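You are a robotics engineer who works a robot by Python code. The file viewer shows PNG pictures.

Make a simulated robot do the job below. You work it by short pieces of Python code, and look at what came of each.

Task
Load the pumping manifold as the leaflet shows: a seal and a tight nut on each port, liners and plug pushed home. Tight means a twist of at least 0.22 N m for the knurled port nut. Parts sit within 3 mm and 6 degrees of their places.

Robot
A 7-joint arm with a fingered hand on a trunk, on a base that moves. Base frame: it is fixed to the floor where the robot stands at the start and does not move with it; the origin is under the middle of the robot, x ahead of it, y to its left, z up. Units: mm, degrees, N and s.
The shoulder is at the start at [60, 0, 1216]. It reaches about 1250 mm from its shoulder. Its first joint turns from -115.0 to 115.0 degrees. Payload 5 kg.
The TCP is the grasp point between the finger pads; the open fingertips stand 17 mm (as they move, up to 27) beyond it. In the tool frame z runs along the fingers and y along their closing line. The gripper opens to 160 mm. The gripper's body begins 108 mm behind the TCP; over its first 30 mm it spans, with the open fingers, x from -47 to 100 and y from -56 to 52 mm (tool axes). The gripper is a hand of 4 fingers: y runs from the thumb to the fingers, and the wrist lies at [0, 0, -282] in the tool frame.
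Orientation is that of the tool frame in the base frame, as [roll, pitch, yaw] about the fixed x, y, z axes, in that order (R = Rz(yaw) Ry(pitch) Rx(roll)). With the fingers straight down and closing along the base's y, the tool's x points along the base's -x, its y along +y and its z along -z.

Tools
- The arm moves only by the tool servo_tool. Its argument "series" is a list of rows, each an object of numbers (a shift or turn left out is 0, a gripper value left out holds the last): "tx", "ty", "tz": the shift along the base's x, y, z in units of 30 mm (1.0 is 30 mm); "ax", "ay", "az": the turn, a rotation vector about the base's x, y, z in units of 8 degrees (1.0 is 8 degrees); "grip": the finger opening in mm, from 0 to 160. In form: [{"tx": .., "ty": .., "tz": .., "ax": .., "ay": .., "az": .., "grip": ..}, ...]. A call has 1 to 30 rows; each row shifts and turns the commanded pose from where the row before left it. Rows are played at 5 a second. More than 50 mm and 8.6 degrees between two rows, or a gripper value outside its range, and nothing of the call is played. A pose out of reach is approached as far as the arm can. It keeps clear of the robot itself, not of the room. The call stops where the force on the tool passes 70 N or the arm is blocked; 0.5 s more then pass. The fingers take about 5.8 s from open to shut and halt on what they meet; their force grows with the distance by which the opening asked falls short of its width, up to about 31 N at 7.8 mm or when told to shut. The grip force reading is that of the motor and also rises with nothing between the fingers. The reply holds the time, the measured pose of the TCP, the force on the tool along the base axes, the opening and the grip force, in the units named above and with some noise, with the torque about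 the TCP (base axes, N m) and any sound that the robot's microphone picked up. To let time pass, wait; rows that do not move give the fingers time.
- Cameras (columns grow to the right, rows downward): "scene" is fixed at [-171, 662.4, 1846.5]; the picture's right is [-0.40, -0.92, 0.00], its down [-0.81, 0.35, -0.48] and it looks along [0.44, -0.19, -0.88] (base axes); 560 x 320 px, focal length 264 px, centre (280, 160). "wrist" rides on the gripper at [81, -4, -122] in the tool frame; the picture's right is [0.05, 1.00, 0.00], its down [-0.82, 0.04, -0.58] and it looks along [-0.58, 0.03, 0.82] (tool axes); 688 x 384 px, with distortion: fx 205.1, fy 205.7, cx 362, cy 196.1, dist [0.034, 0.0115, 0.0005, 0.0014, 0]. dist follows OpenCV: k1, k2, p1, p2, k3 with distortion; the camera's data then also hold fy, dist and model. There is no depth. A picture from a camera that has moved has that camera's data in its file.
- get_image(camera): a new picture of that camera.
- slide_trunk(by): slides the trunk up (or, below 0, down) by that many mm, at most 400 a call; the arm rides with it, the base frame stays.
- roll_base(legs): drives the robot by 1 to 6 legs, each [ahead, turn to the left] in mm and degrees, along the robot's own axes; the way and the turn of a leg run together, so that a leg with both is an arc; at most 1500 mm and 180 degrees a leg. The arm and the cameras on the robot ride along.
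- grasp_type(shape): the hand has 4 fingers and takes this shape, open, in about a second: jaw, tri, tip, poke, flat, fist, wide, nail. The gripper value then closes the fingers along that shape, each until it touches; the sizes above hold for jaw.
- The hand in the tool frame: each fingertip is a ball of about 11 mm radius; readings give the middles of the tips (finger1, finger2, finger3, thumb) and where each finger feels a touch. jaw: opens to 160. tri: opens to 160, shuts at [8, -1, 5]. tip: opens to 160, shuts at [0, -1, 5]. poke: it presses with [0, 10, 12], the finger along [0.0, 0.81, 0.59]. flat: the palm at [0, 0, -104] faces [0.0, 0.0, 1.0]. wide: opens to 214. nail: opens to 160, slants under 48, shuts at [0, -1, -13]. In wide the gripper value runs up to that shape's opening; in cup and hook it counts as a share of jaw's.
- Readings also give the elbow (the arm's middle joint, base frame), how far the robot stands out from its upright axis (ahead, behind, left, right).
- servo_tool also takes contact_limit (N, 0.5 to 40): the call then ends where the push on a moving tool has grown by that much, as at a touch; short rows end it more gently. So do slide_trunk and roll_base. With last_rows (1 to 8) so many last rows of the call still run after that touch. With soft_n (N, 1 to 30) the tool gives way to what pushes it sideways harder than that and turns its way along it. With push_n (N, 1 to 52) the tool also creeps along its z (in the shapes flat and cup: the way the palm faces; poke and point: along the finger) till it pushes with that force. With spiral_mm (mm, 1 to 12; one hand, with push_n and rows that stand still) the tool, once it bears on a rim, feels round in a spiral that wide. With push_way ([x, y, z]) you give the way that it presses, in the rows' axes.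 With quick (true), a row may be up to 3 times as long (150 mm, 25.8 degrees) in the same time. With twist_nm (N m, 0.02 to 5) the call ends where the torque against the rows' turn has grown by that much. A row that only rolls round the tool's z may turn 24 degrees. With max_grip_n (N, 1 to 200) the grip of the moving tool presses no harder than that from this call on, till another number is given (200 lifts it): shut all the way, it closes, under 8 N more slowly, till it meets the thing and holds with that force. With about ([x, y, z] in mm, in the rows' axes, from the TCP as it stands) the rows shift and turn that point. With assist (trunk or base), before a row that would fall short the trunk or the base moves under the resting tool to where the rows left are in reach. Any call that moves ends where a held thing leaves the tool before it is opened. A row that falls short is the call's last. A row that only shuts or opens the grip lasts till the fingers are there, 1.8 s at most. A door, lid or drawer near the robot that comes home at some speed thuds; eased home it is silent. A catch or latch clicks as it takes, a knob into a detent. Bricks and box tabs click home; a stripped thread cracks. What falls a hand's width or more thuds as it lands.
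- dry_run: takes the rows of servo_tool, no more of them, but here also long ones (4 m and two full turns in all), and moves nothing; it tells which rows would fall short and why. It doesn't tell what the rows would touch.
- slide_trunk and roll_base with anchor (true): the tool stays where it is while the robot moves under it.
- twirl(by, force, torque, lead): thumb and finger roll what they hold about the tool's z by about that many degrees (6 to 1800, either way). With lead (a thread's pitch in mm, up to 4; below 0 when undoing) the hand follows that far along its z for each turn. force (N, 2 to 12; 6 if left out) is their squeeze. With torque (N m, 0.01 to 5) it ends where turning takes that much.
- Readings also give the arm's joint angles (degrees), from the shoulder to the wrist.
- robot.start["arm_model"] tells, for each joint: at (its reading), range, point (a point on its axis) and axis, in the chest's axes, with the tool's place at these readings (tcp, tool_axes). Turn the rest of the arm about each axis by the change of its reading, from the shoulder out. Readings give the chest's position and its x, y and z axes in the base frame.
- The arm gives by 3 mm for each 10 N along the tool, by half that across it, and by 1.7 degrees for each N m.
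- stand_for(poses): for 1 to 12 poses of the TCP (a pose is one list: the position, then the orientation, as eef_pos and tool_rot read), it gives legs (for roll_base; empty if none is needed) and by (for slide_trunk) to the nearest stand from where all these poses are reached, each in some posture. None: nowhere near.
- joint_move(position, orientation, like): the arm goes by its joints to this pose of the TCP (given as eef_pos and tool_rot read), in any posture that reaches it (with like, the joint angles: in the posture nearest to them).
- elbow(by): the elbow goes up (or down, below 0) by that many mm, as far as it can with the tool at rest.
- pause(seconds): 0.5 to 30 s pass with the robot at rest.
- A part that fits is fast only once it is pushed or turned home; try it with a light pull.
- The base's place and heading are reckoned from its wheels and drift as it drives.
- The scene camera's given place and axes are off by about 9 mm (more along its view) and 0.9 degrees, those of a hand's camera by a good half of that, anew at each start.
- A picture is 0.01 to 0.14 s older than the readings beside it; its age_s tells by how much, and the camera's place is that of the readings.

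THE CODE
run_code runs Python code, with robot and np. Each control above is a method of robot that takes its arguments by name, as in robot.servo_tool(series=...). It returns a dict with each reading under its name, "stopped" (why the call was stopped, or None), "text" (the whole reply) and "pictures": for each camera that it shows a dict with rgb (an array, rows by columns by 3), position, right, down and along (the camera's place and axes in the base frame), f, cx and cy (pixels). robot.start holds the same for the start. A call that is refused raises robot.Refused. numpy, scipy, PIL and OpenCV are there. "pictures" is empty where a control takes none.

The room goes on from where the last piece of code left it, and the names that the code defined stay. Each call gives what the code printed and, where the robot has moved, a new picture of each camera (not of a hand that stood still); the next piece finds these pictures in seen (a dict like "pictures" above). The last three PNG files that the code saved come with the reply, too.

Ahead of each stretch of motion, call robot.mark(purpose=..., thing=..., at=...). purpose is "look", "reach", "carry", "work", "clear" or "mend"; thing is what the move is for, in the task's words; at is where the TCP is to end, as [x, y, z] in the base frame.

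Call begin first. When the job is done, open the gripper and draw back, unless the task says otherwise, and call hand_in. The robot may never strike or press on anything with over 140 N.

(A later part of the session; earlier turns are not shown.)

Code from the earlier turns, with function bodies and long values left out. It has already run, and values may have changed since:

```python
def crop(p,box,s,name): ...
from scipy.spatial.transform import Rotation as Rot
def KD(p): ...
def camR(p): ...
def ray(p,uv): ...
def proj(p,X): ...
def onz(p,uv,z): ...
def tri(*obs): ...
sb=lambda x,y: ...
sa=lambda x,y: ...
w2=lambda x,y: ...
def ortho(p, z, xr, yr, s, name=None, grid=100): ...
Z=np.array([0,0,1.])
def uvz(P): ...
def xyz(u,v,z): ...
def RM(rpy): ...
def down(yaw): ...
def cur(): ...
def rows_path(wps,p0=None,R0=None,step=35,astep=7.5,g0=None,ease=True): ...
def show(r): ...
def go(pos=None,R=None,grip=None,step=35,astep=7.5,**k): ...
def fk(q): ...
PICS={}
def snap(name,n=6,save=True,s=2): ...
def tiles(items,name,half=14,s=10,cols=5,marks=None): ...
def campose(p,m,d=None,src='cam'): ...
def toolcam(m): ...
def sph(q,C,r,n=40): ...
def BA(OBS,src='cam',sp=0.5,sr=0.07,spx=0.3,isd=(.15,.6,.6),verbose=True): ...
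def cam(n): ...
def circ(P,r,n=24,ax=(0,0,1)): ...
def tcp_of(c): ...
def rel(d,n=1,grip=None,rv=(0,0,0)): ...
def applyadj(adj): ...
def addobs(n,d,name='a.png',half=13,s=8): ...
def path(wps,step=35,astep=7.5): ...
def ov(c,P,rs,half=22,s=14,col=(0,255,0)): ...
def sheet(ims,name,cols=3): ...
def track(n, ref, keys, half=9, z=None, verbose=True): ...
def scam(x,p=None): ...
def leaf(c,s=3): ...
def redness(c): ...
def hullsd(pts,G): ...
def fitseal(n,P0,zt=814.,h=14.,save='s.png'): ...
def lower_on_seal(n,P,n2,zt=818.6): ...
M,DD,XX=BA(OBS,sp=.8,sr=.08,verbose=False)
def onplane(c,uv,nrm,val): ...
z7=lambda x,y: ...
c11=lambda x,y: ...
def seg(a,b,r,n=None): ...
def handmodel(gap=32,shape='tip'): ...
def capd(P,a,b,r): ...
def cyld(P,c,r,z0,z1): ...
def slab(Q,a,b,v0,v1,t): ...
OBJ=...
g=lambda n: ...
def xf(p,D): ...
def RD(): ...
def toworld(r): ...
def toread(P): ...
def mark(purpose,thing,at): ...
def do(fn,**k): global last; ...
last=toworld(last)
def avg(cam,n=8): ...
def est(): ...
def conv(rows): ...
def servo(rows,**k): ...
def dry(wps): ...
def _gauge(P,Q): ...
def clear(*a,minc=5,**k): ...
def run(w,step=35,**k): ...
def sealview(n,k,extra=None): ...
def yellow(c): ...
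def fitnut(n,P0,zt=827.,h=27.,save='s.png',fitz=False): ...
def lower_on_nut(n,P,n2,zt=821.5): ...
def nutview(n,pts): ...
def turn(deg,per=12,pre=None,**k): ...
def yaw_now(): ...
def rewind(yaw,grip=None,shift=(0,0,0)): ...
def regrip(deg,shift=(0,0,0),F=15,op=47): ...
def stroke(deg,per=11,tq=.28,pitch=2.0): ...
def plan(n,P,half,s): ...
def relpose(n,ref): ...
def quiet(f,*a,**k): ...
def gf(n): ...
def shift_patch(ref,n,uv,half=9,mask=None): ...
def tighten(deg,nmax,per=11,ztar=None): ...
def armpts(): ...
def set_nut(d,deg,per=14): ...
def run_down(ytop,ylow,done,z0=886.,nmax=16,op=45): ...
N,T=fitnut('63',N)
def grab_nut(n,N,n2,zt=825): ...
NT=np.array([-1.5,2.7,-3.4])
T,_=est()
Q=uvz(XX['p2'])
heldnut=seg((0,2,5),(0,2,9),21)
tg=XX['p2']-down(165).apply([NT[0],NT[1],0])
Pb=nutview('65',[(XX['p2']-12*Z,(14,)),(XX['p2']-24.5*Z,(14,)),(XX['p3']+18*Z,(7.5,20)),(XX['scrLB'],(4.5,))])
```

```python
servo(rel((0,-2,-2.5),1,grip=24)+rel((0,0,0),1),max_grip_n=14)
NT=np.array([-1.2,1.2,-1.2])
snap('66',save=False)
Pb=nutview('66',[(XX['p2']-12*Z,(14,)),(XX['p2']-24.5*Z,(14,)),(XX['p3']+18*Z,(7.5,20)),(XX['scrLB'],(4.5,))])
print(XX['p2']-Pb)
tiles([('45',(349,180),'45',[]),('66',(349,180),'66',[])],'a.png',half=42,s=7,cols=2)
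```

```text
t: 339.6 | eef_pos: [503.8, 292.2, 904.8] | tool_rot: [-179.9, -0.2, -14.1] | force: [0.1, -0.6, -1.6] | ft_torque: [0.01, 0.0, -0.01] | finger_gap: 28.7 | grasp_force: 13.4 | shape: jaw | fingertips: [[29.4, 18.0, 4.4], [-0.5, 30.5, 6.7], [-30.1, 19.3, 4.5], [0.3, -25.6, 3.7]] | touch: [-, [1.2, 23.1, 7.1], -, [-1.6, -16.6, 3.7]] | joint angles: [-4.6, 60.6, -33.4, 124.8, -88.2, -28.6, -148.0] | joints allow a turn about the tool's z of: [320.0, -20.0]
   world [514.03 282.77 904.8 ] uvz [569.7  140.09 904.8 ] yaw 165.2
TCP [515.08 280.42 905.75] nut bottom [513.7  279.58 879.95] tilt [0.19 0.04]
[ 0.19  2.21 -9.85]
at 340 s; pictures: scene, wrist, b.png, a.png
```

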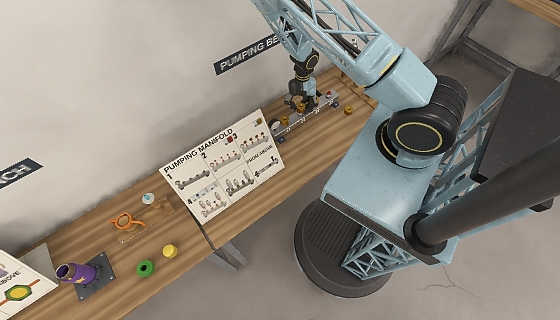

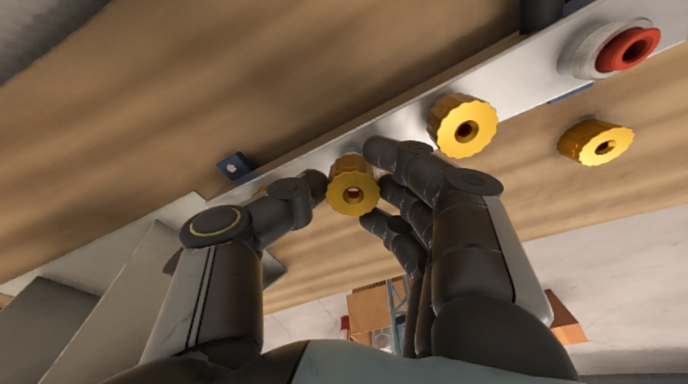

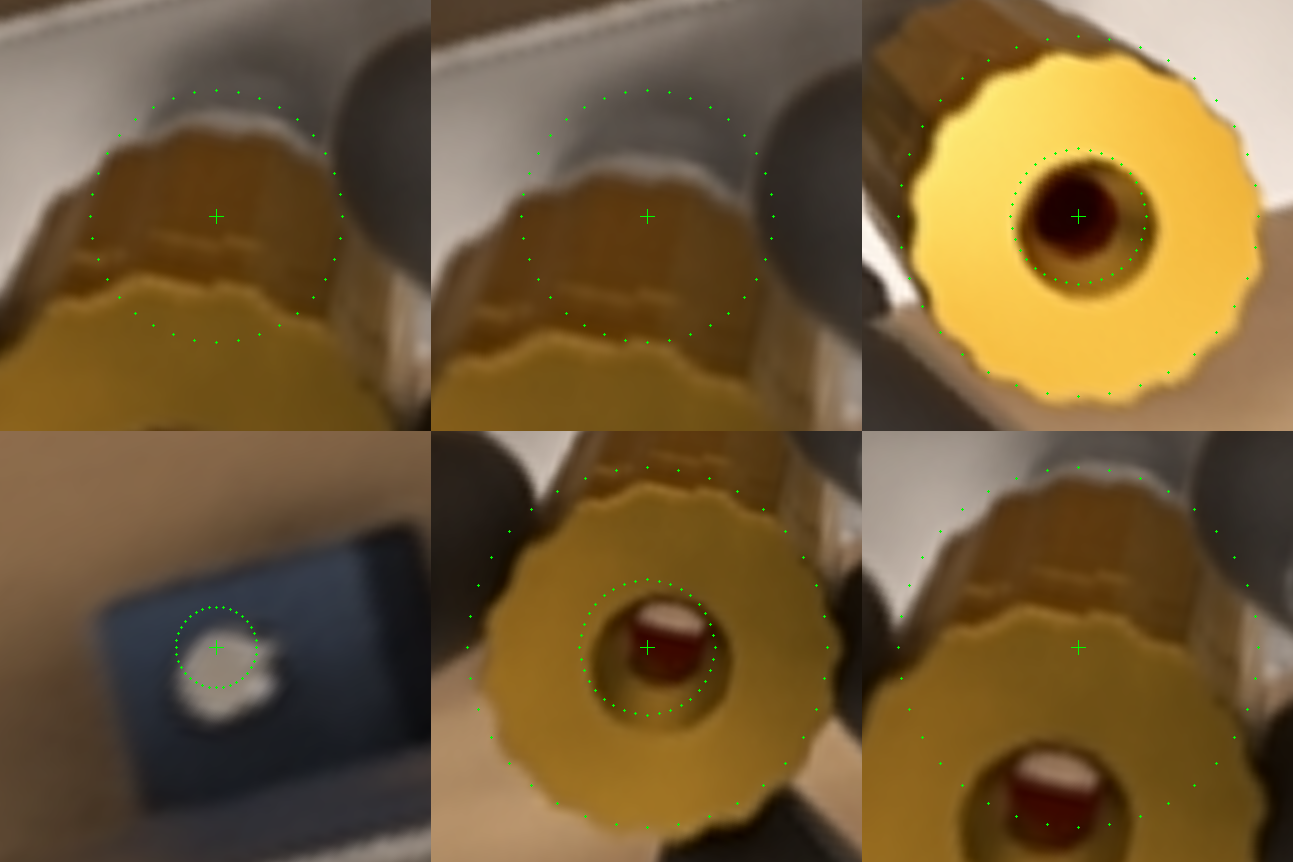

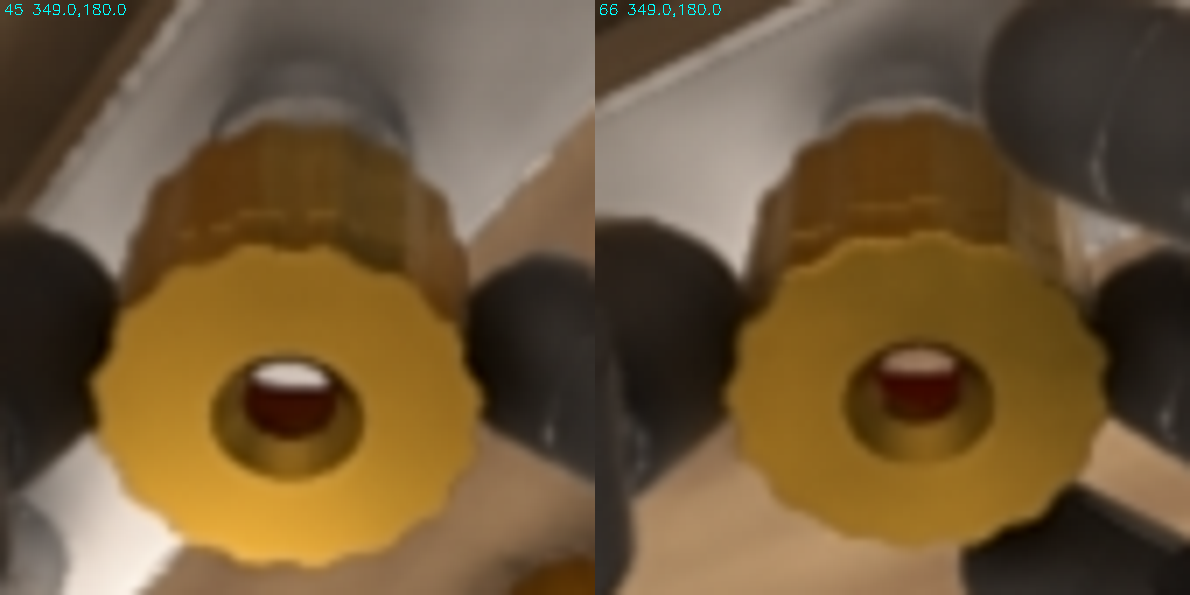

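```python
NT=np.array([-.8,3.0,-2.3])
def set_nut(d,zmax):
    servo(rel((d[0],d[1],-3),1)+rel((0,0,-4),2)+rel((0,0,-14),12),contact_limit=4)
    assert last['eef_pos'][2]<zmax,'too high'
    F=RD().apply(np.array(last['force']));sh=np.clip(F/4.5,-1,1);sh[2]=0
    mark('work','port nut',last['eef_pos']-5*Z)
    servo(rel(sh,1)+rel((0,0,0),2),push_n=3)
set_nut((.1,2.2),892)
snap('67',save=False)
Pb=nutview('67',[(XX['p3']+18*Z,(7.5,20))])
clear([(None,down(y),None) for y in(90,0,-90,-145)],gap=45,shape='jaw',skip=('p2',),lim=60)
```

```text
t: 342.8 | eef_pos: [504.3, 294.2, 888.6] | tool_rot: [179.9, -0.1, -14.2] | force: [-1.2, -2.1, -0.1] | ft_torque: [-0.08, 0.05, -0.02] | finger_gap: 27.1 | grasp_force: 13.3 | shape: jaw | fingertips: [[30.2, 17.3, 4.6], [-0.5, 30.5, 6.7], [-29.7, 18.1, 4.4], [0.3, -25.6, 3.7]] | touch: [-, [1.8, 23.2, 6.5], -, [-2.1, -16.9, 4.0]] | joint angles: [-4.3, 62.2, -32.4, 123.9, -86.0, -28.2, -149.2] | joints allow a turn about the tool's z of: [320.0, -20.0] | stopped in row 13: the force on the tool changed by as much as was asked; the commanded pose now lies on the row's line, as far along as the tool got
STOPPED: stopped in row 13: the force on the tool changed by as much as was asked; the commanded pose now lies on the row's line, as far along as the tool got
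   world [514.56 284.76 888.6 ] uvz [570.73 141.88 888.6 ] yaw 165.1
t: 343.6 | eef_pos: [504.3, 294.0, 888.5] | tool_rot: [-180.0, -0.1, -14.2] | force: [0.0, -1.0, 1.2] | mean force: [-0.59, -0.7, 1.17] | ft_torque: [-0.07, 0.02, -0.04] | finger_gap: 27.7 | grasp_force: 14.1 | shape: jaw | fingertips: [[30.2, 18.2, 4.1], [-0.5, 30.5, 6.7], [-30.4, 19.3, 4.4], [-0.7, -26.3, 4.3]] | touch: [-, [1.6, 23.7, 6.4], -, [-1.9, -16.5, 4.3]] | joint angles: [-4.3, 62.2, -32.4, 123.9, -86.0, -28.2, -149.2] | joints allow a turn about the tool's z of: [320.0, -20.0]
   world [514.55 284.56 888.5 ] uvz [570.67 141.69 888.5 ] yaw 165.1
TCP [515.25 284.   890.43] nut bottom [513.8  281.22 865.74] tilt [ 0.22 -0.21]
clearance {'gauge': (44.6, 'f1', 2, 0.15), 'p1': (5.6, 'f1', 2, 0.22), 'p3': (9.0, 'f3', 3, 0.78)}
at 344 s; pictures: scene, wrist, b.png
```

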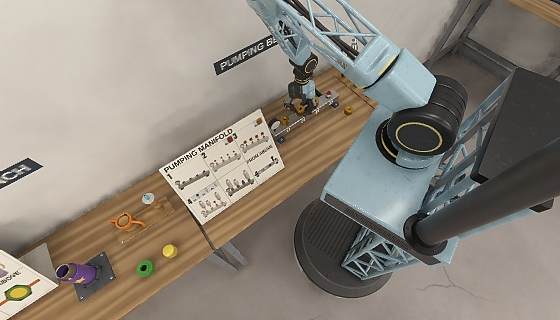

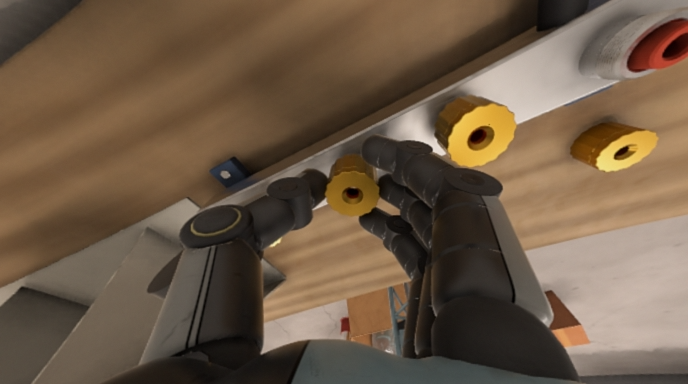

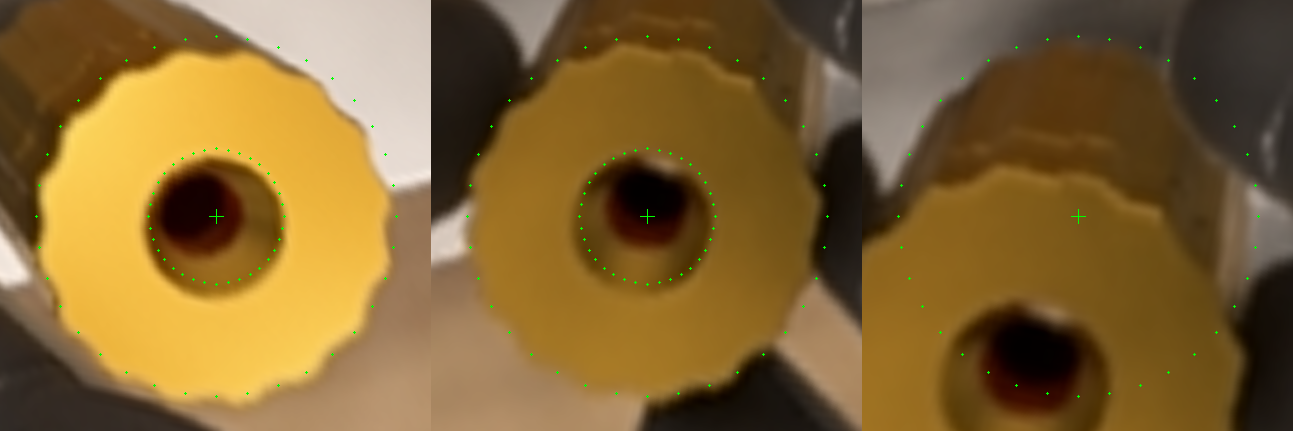

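```python
NT=np.array([-.4,2.8,-2.3])
quiet(turn,150,per=19,push_n=3,twist_nm=.28)
if not last['stopped'] and np.linalg.norm(last['force'][:2])<8:
    quiet(turn,155,per=20,push_n=2,twist_nm=.28)
show(last)
snap('68',save=False)
Pb=nutview('68',[(XX['p3']+18*Z,(7.5,20))])
```

```text
turn t 346.6 pos [513.28 278.98 888.9 ] yaw 14.8 F [-1.1, -1.7, 2.9] T [-0.03, 0.02, 0.06] gap 27.5 14.1 touch [None, [1.2, 21.9, 7.2], None, [-2.2, -16.8, 3.4]] [] None
turn t 349.6 pos [512.04 283.29 888.9 ] yaw -140.1 F [0.3, -1.5, -0.5] T [-0.04, -0.02, 0.0] gap 27.5 14.1 touch [None, [0.6, 23.2, 6.8], None, [-2.9, -17.3, 4.1]] [] None
t: 349.6 | eef_pos: [501.8, 292.7, 888.9] | tool_rot: [-180.0, -0.1, 40.6] | force: [0.3, -1.5, -0.5] | ft_torque: [-0.04, -0.02, 0.0] | finger_gap: 27.5 | grasp_force: 14.1 | shape: jaw | fingertips: [[30.0, 17.2, 4.1], [0.3, 30.8, 8.0], [-30.0, 18.1, 4.1], [-0.7, -26.3, 4.3]] | touch: [-, [0.6, 23.2, 6.8], -, [-2.9, -17.3, 4.1]] | joint angles: [5.3, 58.1, -21.8, 124.1, -88.8, -18.4, 154.1] | joints allow a turn about the tool's z of: [20.0, -330.0]
TCP [512.44 283.08 888.17] nut bottom [514.   280.66 863.48] tilt [ 0.17 -0.04]
at 350 s; pictures: scene, wrist, b.png
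```

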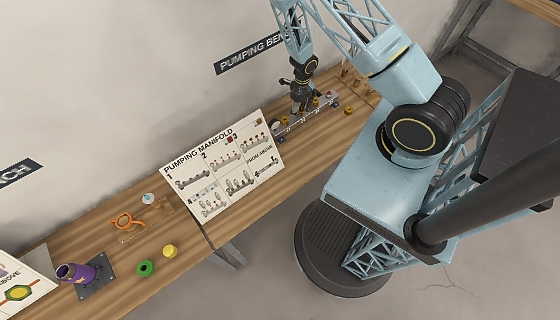

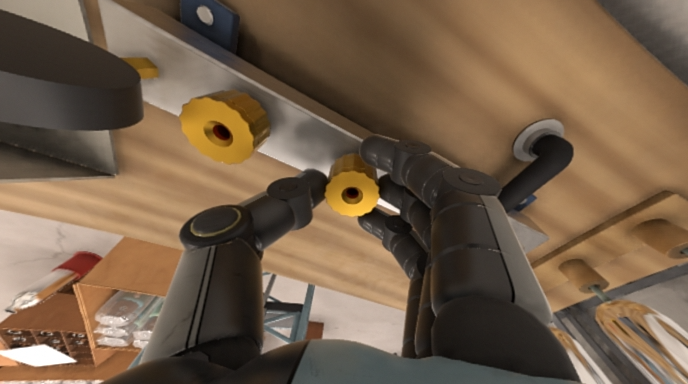

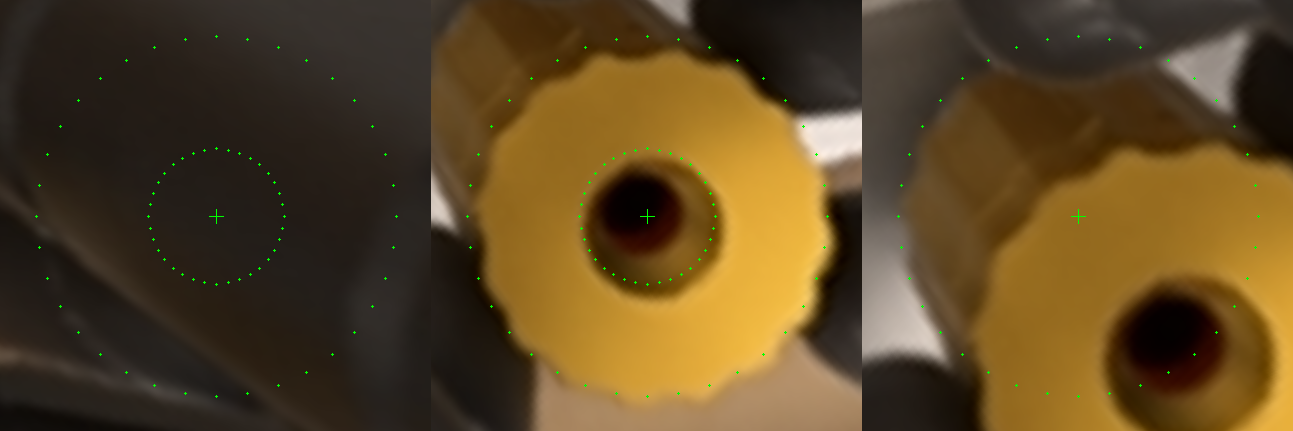

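```python
def regrip(deg,shift=(0,0,0),F=15,op=50,shut=24):
    _,R0=cur();ab=RD().inv().apply(R0.apply([NT[0],NT[1],0]));n=int(np.ceil(deg/23))
    servo(rel((0,0,0),1,grip=op)+rel(shift,n,rv=(0,0,deg))+rel((0,0,0),1,grip=shut),about=[float(a) for a in ab],max_grip_n=F)
def long_strokes(done,plan,z0):
    for back,fwd,per in plan:
        F=np.array(last['force']);sh=np.clip(RD().apply(F)/5,-.7,.7);sh[2]=np.clip((z0-1.5*done/360-est()[0][2])*.8,-2,1.2)
        quiet(regrip,back,shift=sh,F=16)
        assert not last['stopped'] and 24<last['finger_gap']<40 and np.linalg.norm(last['force'])<9
        y0=last['tool_rot'][2]
        r=quiet(stroke,fwd,per=per,pitch=1.5)
        done+=(y0-last['tool_rot'][2])%360
        if r['stopped'] or r['ft_torque'][2]>.14 or np.linalg.norm(r['force'])>9: break
    print('turned',done);return done
done=long_strokes(305,[(305,305,22),(305,305,22),(280,280,11)],887.5)
snap('69',save=False)
Pb=nutview('69',[(XX['p3']+18*Z,(7.5,20))])
```

```text
regrip t 356.2 pos [514.86 284.96 887.2 ] yaw 165.1 F [-0.2, 1.0, -0.1] T [-0.06, 0.02, 0.0] gap 31.8 8.9 touch [None, [-0.4, 24.2, 7.4], None, [-0.8, -15.9, 3.8]] [] None
stroke t 360.1 pos [511.35 284.5  886.6 ] yaw -140.2 F [-1.4, -0.5, 3.3] T [-0.04, -0.04, 0.03] gap 28.4 15.3 touch [None, [0.2, 24.4, 6.8], None, [-2.0, -16.6, 3.8]] [] None
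regrip t 366.7 pos [516.06 285.14 882.6 ] yaw 165.0 F [1.3, 2.8, 0.5] T [-0.03, -0.02, 0.01] gap 30.8 15.8 touch [None, [-2.6, 23.5, 7.1], None, [-1.6, -16.2, 2.9]] [] None
stroke t 370.6 pos [511.96 285.   882.7 ] yaw -140.0 F [0.5, 2.2, 2.4] T [-0.01, -0.01, 0.09] gap 27.7 14.8 touch [None, [-1.9, 24.0, 7.1], None, [-0.8, -15.9, 3.6]] [] None
regrip t 376.7 pos [516.14 283.44 881.2 ] yaw 139.9 F [1.0, 0.8, -0.2] T [-0.04, 0.04, 0.02] gap 33.7 15.7 touch [None, [0.0, 22.3, 6.2], None, [1.5, -16.6, 3.0]] [] None
stroke t 383.4 pos [511.67 285.6  882.2 ] yaw -138.5 F [-1.5, 0.3, 1.1] T [0.0, -0.04, 0.2] gap 27.0 13.8 touch [None, [-0.8, 23.4, 7.3], None, [1.1, -14.9, 3.9]] [] stopped in row 26: the torque grew by the amount asked; the commanded pose is now the measured one
turned 1193.6999999999998
TCP [511.   283.97 882.76] nut bottom [512.65 281.66 858.06] tilt [0.22 0.12]
at 383 s; pictures: scene, wrist, b.png
```

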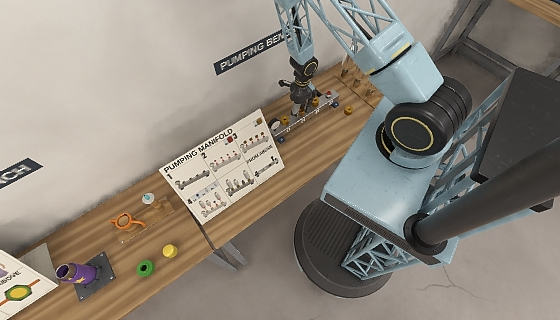

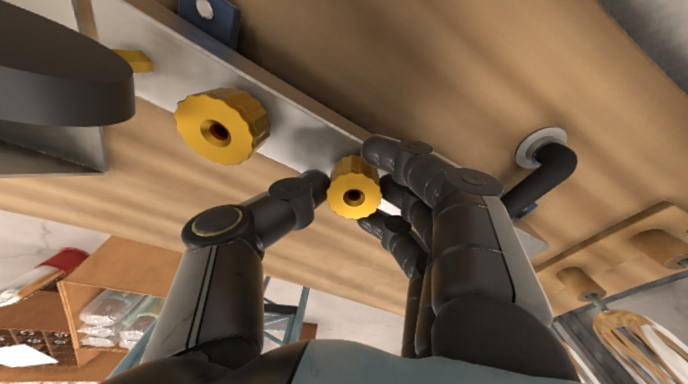

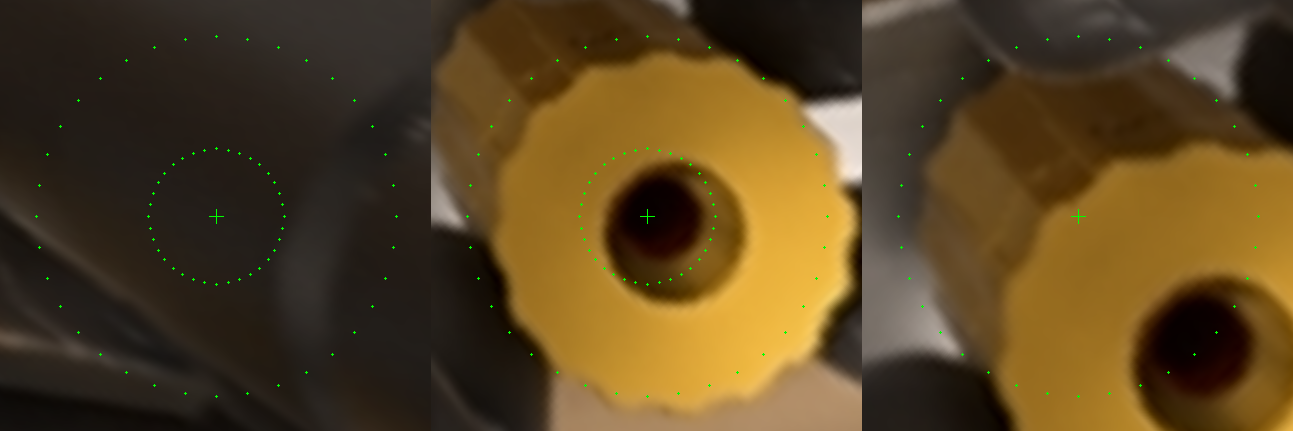

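```python
def snug(deg,shut=20):
    _,Rt=cur();ab=RD().inv().apply(Rt.apply([NT[0],NT[1],0]))
    servo(rel((0,0,0),max(2,int(deg/1.3)),rv=(0,0,-deg),grip=shut)+rel((0,0,0),2),about=[float(a) for a in ab],max_grip_n=19)
snug(4)
```

```text
t: 384.6 | eef_pos: [499.9, 295.3, 883.1] | tool_rot: [-180.0, -0.2, 38.5] | force: [-3.8, 2.6, 0.2] | mean force: [-3.64, 0.83, 0.04] | ft_torque: [0.0, -0.01, 0.39] | finger_gap: 26.4 | grasp_force: 19.2 | shape: jaw | fingertips: [[29.8, 14.2, 3.2], [0.2, 32.5, 8.3], [-29.4, 14.4, 2.3], [0.2, -25.4, 3.7]] | touch: [-, [-1.0, 24.0, 7.6], -, [0.5, -14.9, 4.3]] | joint angles: [8.9, 57.8, -17.7, 123.9, -87.3, -15.1, 153.3] | joints allow a turn about the tool's z of: [270.0, -330.0]
   world [510.17 285.92 883.1 ] uvz [566.79 144.13 883.1 ] yaw -142.2
at 385 s; pictures: scene, wrist
```

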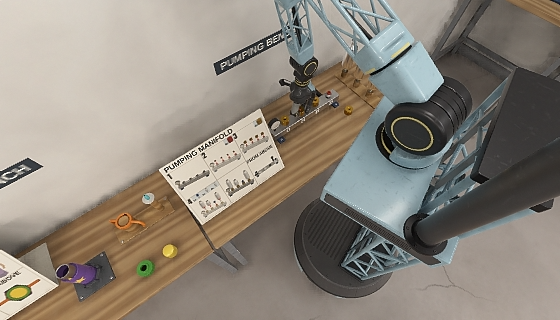

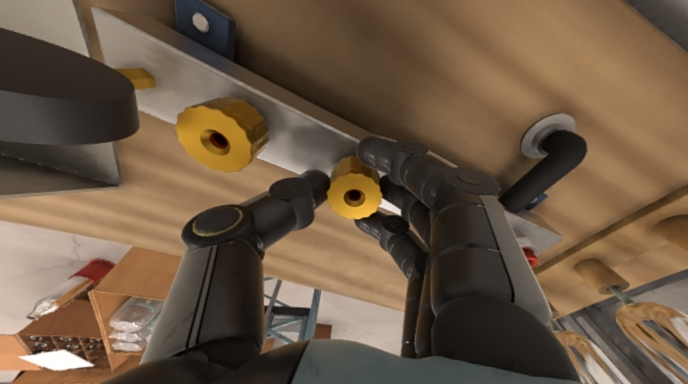

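```python
OBJ['p2']=(XX['p2'],20,845,889)
mark('clear','port nut on port 2',last['eef_pos']+35*Z)
servo(rel((0,0,0),1,grip=52))
N=XX['n1'];mark('reach','port nut',np.r_[N[:2],823])
T,R0=est();y0=yaw_now()
Ry=lambda y:Rot.from_euler('z',y-y0,degrees=True)*R0
w=[(T+36*Z,None,58,18),(xyz(515,45,922),Ry(-55),None),(xyz(462,-70,895),Ry(30),None),(np.r_[N[:2],858],down(45),None,14)]
assert clear(w,gap=58,shape='jaw',skip=('p2',),minc=3) and dry(w)
try: servo(path(w,astep=18))
except robot.Refused as ex:
    print(ex);servo(path(w,astep=8.3))
snap('70');N,T=fitnut('70',N)
```

```text
t: 386.2 | eef_pos: [501.7, 294.1, 881.4] | tool_rot: [180.0, -0.2, 37.9] | force: [0.7, 0.5, -0.5] | mean force: [-1.2, 0.7, 0.09] | ft_torque: [0.02, -0.01, -0.01] | finger_gap: 51.5 | grasp_force: 0.1 | shape: jaw | fingertips: [[29.5, 35.7, 6.1], [0.0, 38.0, 6.7], [-30.6, 36.5, 6.3], [0.5, -39.4, 4.5]] | joint angles: [8.9, 57.8, -17.7, 123.8, -87.5, -15.1, 154.2] | joints allow a turn about the tool's z of: [270.0, -330.0]
   world [511.96 284.7  881.4 ] uvz [568.2  142.49 881.4 ] yaw -142.8
clearance {'p1': (8.7, 'thumb', 0, 0.0), 'p3': (4.3, 'f3', 0, 0.0), 'n1': (20.2, 'f2', 3, 1.0)}
every row is in reach
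row 3 steps farther than a row can; nothing moved
t: 392.1 | eef_pos: [456.4, 47.0, 856.6] | tool_rot: [-180.0, 0.1, -134.0] | force: [-0.1, 0.9, 1.0] | ft_torque: [-0.02, -0.02, 0.0] | finger_gap: 57.3 | grasp_force: 0.1 | shape: jaw | fingertips: [[29.8, 39.0, 6.5], [-0.5, 39.3, 5.5], [-30.1, 39.4, 5.8], [0.1, -41.1, 4.4]] | joint angles: [28.1, 65.3, -29.1, 123.9, -78.0, -27.0, -67.4] | joints allow a turn about the tool's z of: [360.0, -110.0]
   world [463.47  38.2  856.6 ] uvz [457.56 -83.05 856.6 ] yaw 45.3
nut [463.58  36.37 827.  ] [457.2  -84.85 827.  ] dil -1.12 TCP [462.54  37.69 856.42] d [  1.04  -1.32 -29.42] tool [ 0.23 -1.86 29.41]
at 392 s; pictures: scene, wrist, w_70.png, s.png
```

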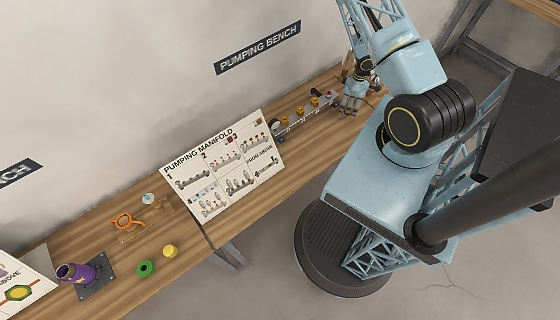

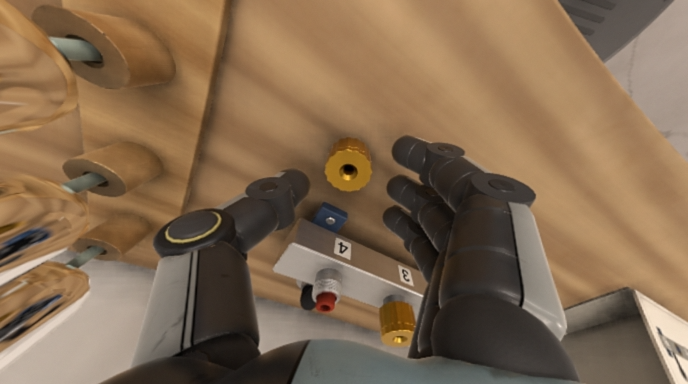

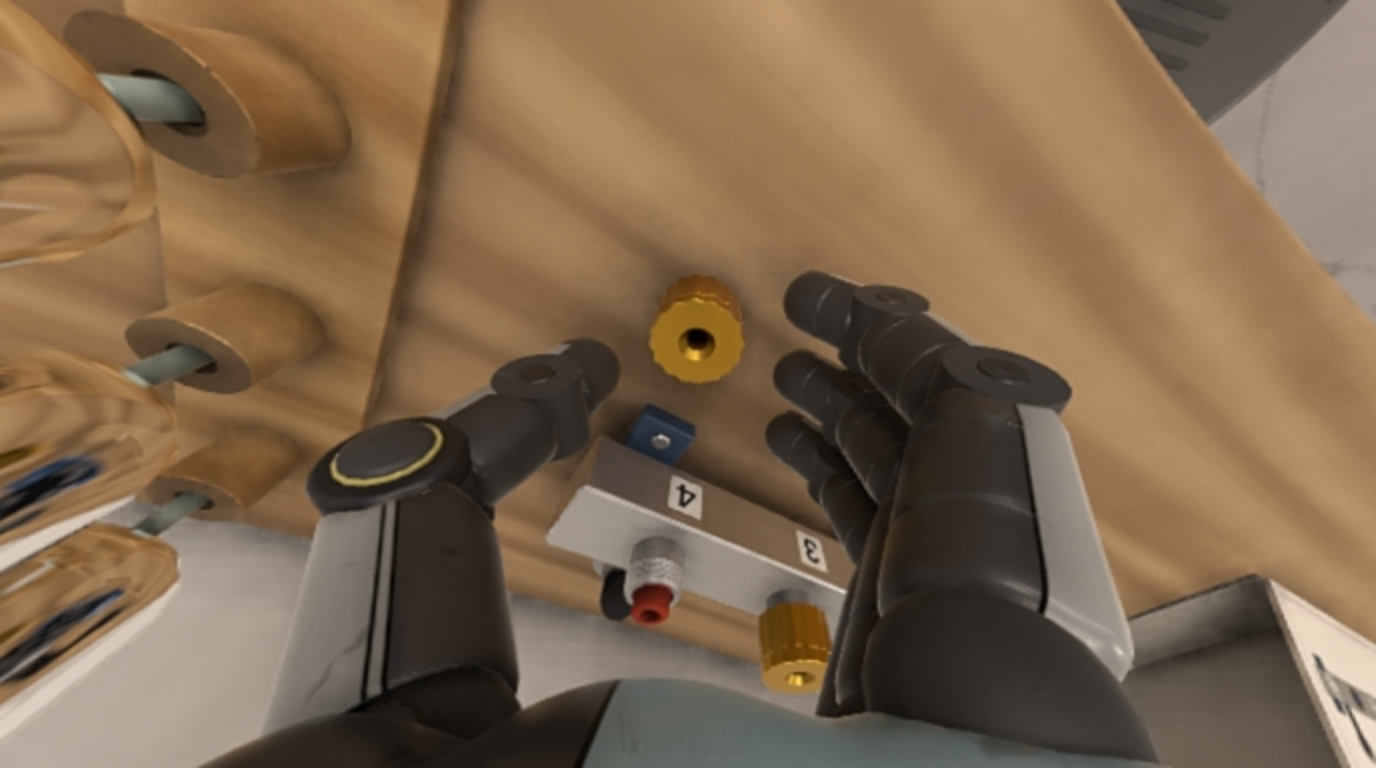

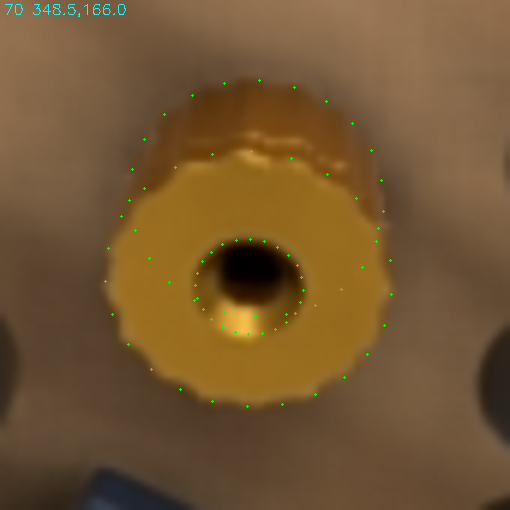

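```python
import inspect
print(est(), N, OBJ)
```

```text
(array([463.  ,  37.95, 856.51]), Rotation.from_matrix(array([[-0.7 , -0.71, -0.  ],
                            [-0.71,  0.7 ,  0.  ],
                            [-0.  ,  0.  , -1.  ]]))) [463.58  36.37 827.  ] {'n1': (array([462.71,  37.91, 826.87]), 20, 800, 828), 'L1': (array([679.27, -62.31,   0.  ]), 33, 800, 1040), 'L2': (array([593.75, -83.16,   0.  ]), 33, 800, 1040), 'L3': (array([ 508.24, -104.  ,    0.  ]), 33, 800, 980), 'plug': (array([ 422.72, -124.85,    0.  ]), 16, 800, 900), 'p1': (array([492.  , 369.09, 870.09]), 20, 845, 889), 'p2': (array([513.89, 281.8 , 870.09]), 20, 845, 889), 'p3': (array([535.77, 194.5 , 870.09]), 20, 845, 889), 'p4': (array([557.66, 107.2 , 870.09]), 13, 845, 879)}
at 392 s; pictures: none, as the robot has not moved
```

```python
e=lower_on_nut('70',N,'71',zt=823)
print(e)
assert abs(e[0])<4 and abs(e[1])<5
d=cur()[1].apply([e[0]+.7,e[1]+.7,0])
servo(rel((d[0],d[1],0),1,grip=48)+rel((0,0,0),1,grip=24),max_grip_n=14)
snap('71g',save=False);P,T=fitnut('71g',N,save='a.png');NT=tcp_of(cam('71g'))[1].inv().apply(P-T);print(NT)
```

```text
t: 393.1 | eef_pos: [456.1, 46.8, 824.0] | tool_rot: [179.9, 0.0, -134.2] | force: [0.8, -0.3, 1.5] | ft_torque: [0.01, 0.06, 0.0] | finger_gap: 57.3 | grasp_force: 0.1 | shape: jaw | fingertips: [[29.8, 39.0, 6.5], [-0.5, 39.3, 5.5], [-30.1, 39.4, 5.8], [0.1, -41.1, 4.4]] | joint angles: [28.5, 69.3, -28.3, 121.6, -73.9, -27.6, -69.9] | joints allow a turn about the tool's z of: [360.0, -120.0]
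   world [463.17  38.01 824.  ] uvz [457.22 -83.17 824.  ] yaw 45.1
nut [463.07  36.55 827.  ] [456.75 -84.54 827.  ] dil -1.06 TCP [462.97  36.58 823.41] d [ 0.1  -0.03  3.59] tool [-0.05 -0.08 -3.59]
[-0.05 -0.08 -3.59]
t: 394.8 | eef_pos: [456.4, 46.0, 824.1] | tool_rot: [179.9, 0.0, -134.2] | force: [0.8, 0.3, 0.7] | ft_torque: [0.01, 0.07, -0.02] | finger_gap: 32.0 | grasp_force: 13.6 | shape: jaw | fingertips: [[30.2, 21.4, 4.7], [-0.6, 31.2, 7.0], [-30.2, 20.6, 4.9], [0.1, -26.0, 3.5]] | touch: [-, [0.8, 22.2, 5.8], -, [-1.5, -16.0, 2.8]] | joint angles: [28.5, 69.3, -28.3, 121.6, -73.8, -27.6, -70.1] | joints allow a turn about the tool's z of: [360.0, -120.0]
   world [463.46  37.2  824.1 ] uvz [457.29 -84.02 824.1 ] yaw 45.1
nut [461.3   39.82 827.  ] [455.88 -80.93 827.  ] dil -0.48 TCP [462.45  37.11 823.76] d [-1.15  2.71  3.24] tool [-1.1   2.73 -3.23]
[-1.1   2.73 -3.23]
at 395 s; pictures: scene, wrist, s.png, a.png
```

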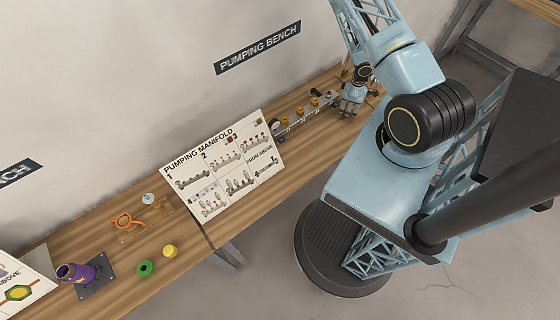

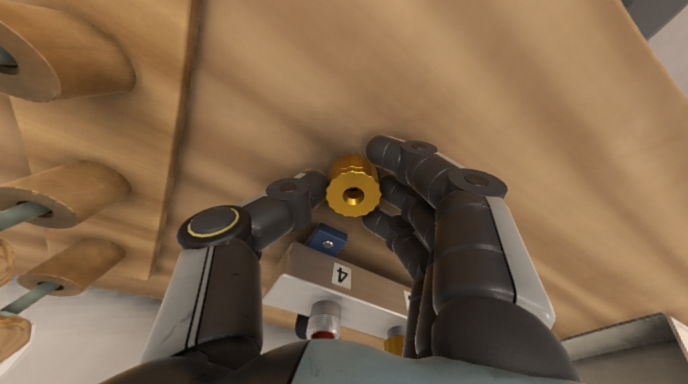

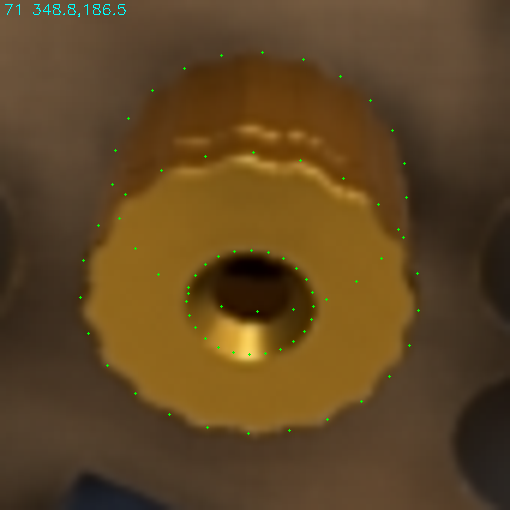

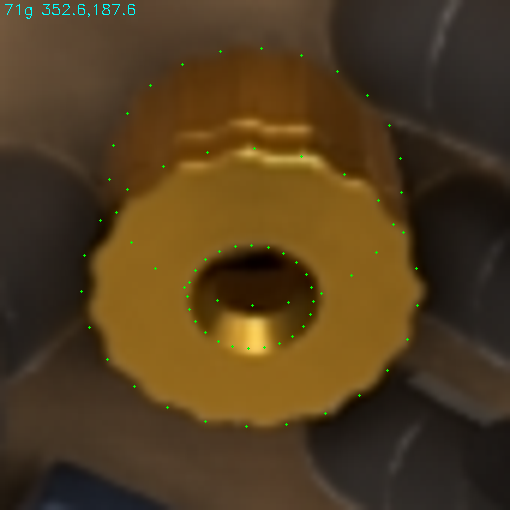

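```python
OBJ.pop('n1',None)
T0,R0=est()
yaw=155
tgt=XX['p4']+np.array([.5,.8,0]); tgt=tgt-down(yaw).apply([NT[0],NT[1],0]); tgt[2]=906
w=[(T0+[0,0,40],down(52),None,20),((T0+tgt)/2*[1,1,0]+[-12,-8,915],down(105),None),(tgt+[0,0,12],down(yaw-3),None,25),(tgt,down(yaw),None,8)]
print(clear(w,gap=32,shape='jaw',held=seg((0,2,5),(0,2,9),21),skip=('p4',)));print(dry(w))
# full turn check
w2_=[(tgt-[0,0,19],down(y),None) for y in range(155,-160,-25)]
print(clear(w2_,gap=50,shape='jaw',skip=('p4',),start=(tgt,down(yaw))))
```

```text
clearance {}
True
every row is in reach
True
clearance {'p3': (2.8, 'f1', 7, 0.83)}
False
at 395 s; pictures: scene, wrist
```

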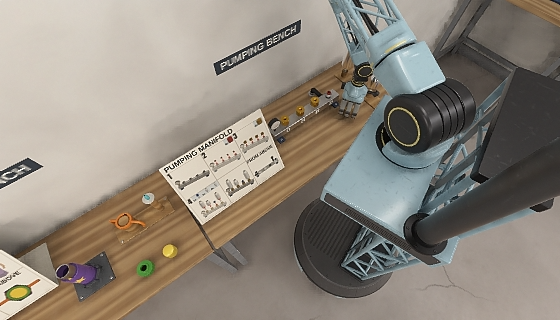

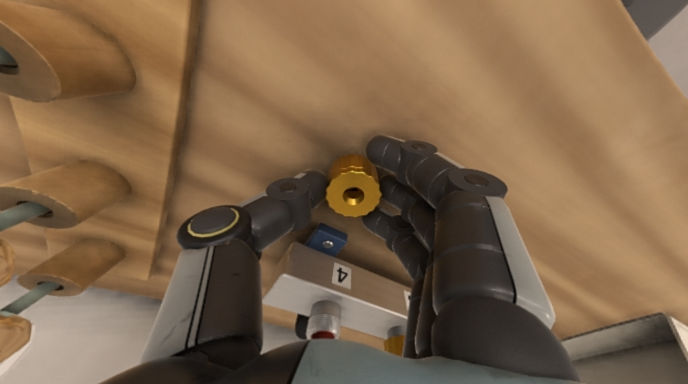

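```python
mark('carry','port nut',tgt-[0,0,18])
servo(path(w))
snap('72')
Pb=nutview('72',[(XX['p3']+18*Z,(7.5,20)),(XX['p4']-25*Z,(11,13))])
```

```text
t: 399.2 | eef_pos: [551.0, 120.2, 904.8] | tool_rot: [-179.9, 0.1, -24.6] | force: [-0.4, -0.2, -1.3] | ft_torque: [0.0, -0.01, 0.01] | finger_gap: 29.2 | grasp_force: 14.6 | shape: jaw | fingertips: [[29.8, 19.0, 4.3], [-0.6, 31.2, 7.0], [-29.5, 19.9, 4.7], [-0.5, -27.0, 4.1]] | touch: [-, [0.6, 23.0, 6.7], -, [-0.4, -15.9, 3.9]] | joint angles: [16.1, 61.6, -33.1, 117.3, -100.1, -29.4, -144.1] | joints allow a turn about the tool's z of: [310.0, -80.0]
   world [559.01 110.17 904.8 ] uvz [568.47 -38.26 904.8 ] yaw 154.7
TCP [559.74 109.83 905.11] nut bottom [557.57 107.83 881.35] tilt [-0.01 -0.  ]
at 399 s; pictures: scene, wrist, w_72.png, b.png
```

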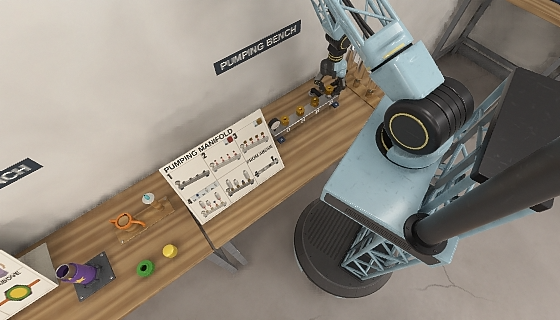

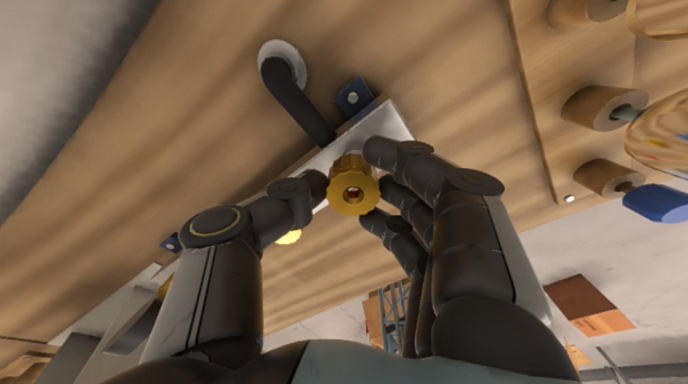

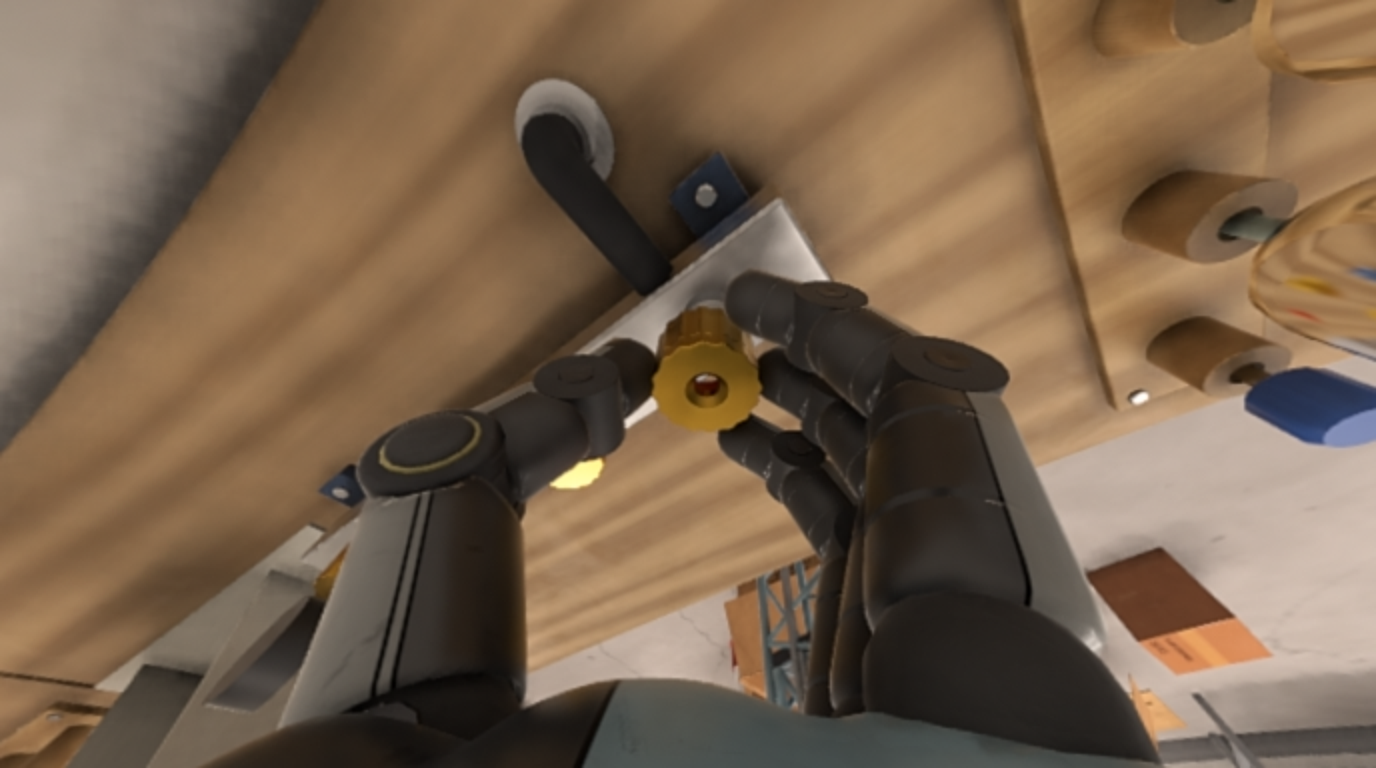

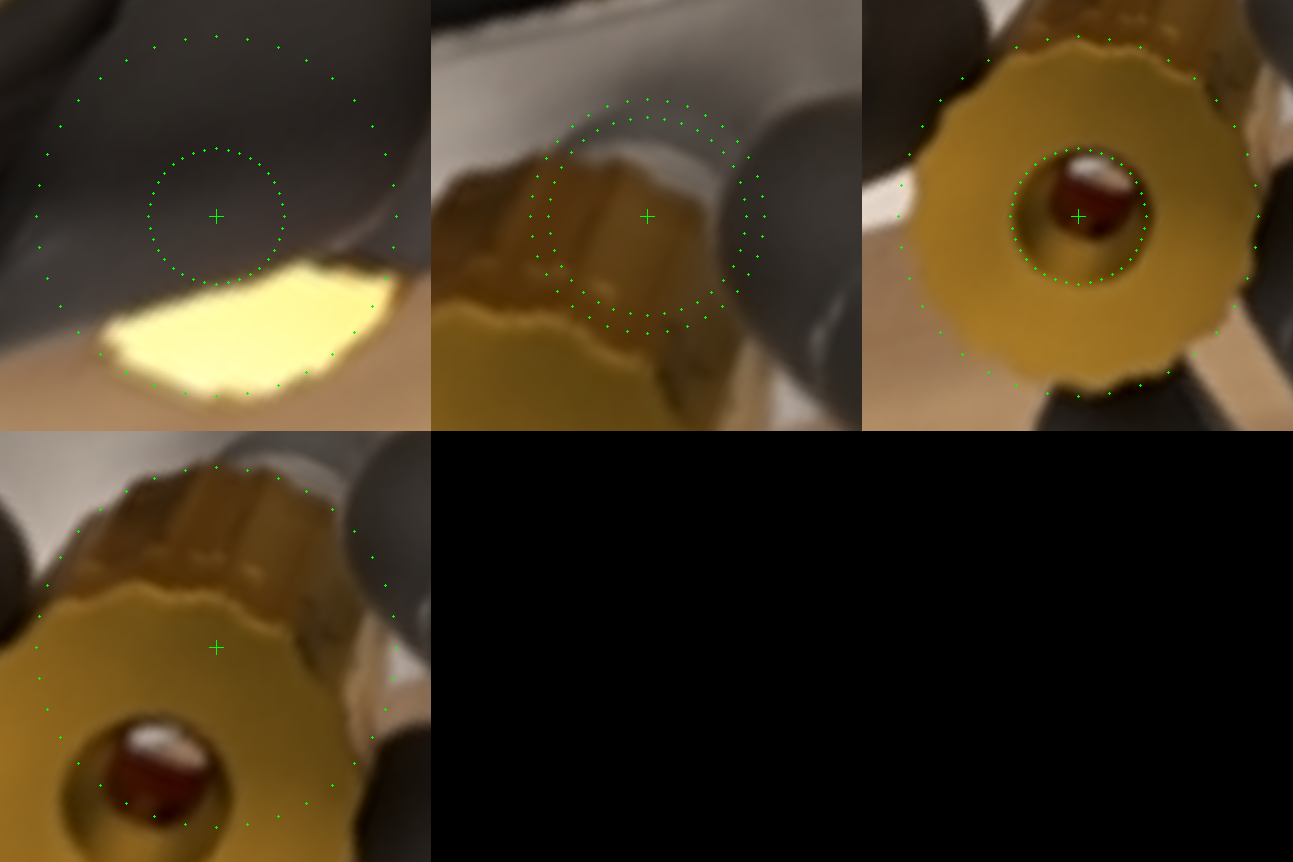

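```python
print({k:np.round(v,1) for k,v in XX.items()})
c=cam('72')
ims=[]
for k,P in XX.items():
    uv=proj(c,P)[0]
    d=(P-c['position'])@c['along']
    if d>0 and 10<uv[0]<678 and 10<uv[1]<374 and np.linalg.norm(P-XX['p4'])<150:
        print(k,uv); ims.append(ov(c,P,(4,11),s=9,half=24))
sheet(ims,'b.png')
print(list(PICS.keys()))
```

```text
{'scrRB': array([602.3,  92.2, 812.1]), 'scrRF': array([526.1,  73.3, 812.1]), 'scrLF': array([442.2, 406.5, 812.1]), 'scrLB': array([518.8, 426.6, 812.1]), 'p4': array([557.7, 107.2, 870.1]), 'p3': array([535.8, 194.5, 870.1]), 'p2': array([513.9, 281.8, 870.1]), 'p1': array([492. , 369.1, 870.1]), 'mcB': array([595.6,  61.1, 845.5]), 'mcF': array([546.9,  49.1, 845.1]), 'n1': array([462.7,  37.9, 826.9]), 'n2': array([386.3, 111.2, 826.9]), 'n3': array([396.9, 234.4, 826.9]), 'sA': array([380.1, -21.7, 814.5]), 'rackc': array([712.9, -19.8, 804.2]), 'signB': array([ 736.1,  188.7, 1108.8]), 'rscr': array([ 385.7, -110.5,  812.4]), 'rc1': array([ 391.2, -169. ,  808.3]), 'rc2': array([ 374.2, -103. ,  807.9]), 'n4': array([541.6, 642.8, 827. ]), 'mcLF': array([449.7, 438.4, 846.9]), 's1': array([492. , 369.1, 878.6]), 'leafBR': array([308.2, 449.9, 804. ]), 'plateR': array([493.4, 498.7, 803. ]), 'sC': array([459.4, 808.5, 814. ]), 'sD': array([454.6, 865.1, 814. ])}
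scrRB [351.58  97.18]
scrRF [393.73 158.42]
p4 [354.27 169.59]
p3 [283.55 216.96]
mcB [388.46  97.17]
mcF [416.86 145.1 ]
n1 [439.16 198.07]
['0', '1', '1b', '1c', '2', '3', '4', '5', '6', '7', '8', '9', '10', '11', '12', '13', '14', '15', '16', '17', '18', '19', '20', '21', '22', '23', '24', '25', '26', '27', '28', '29', '30', '31', '32', '33', '34', '35', '36', '37', '38', '39', '40', '41', '42', '43', '44', '45', '46', '47', '48', '49', '50', '51', '52', '53', '54', '55', '56', '57', '58', '58g', '59', '60', '61', '62', '63', '64', '64g', '65', '66', '67', '68', '69', '70', '71', '71g', '72']
at 399 s; pictures: b.png
```

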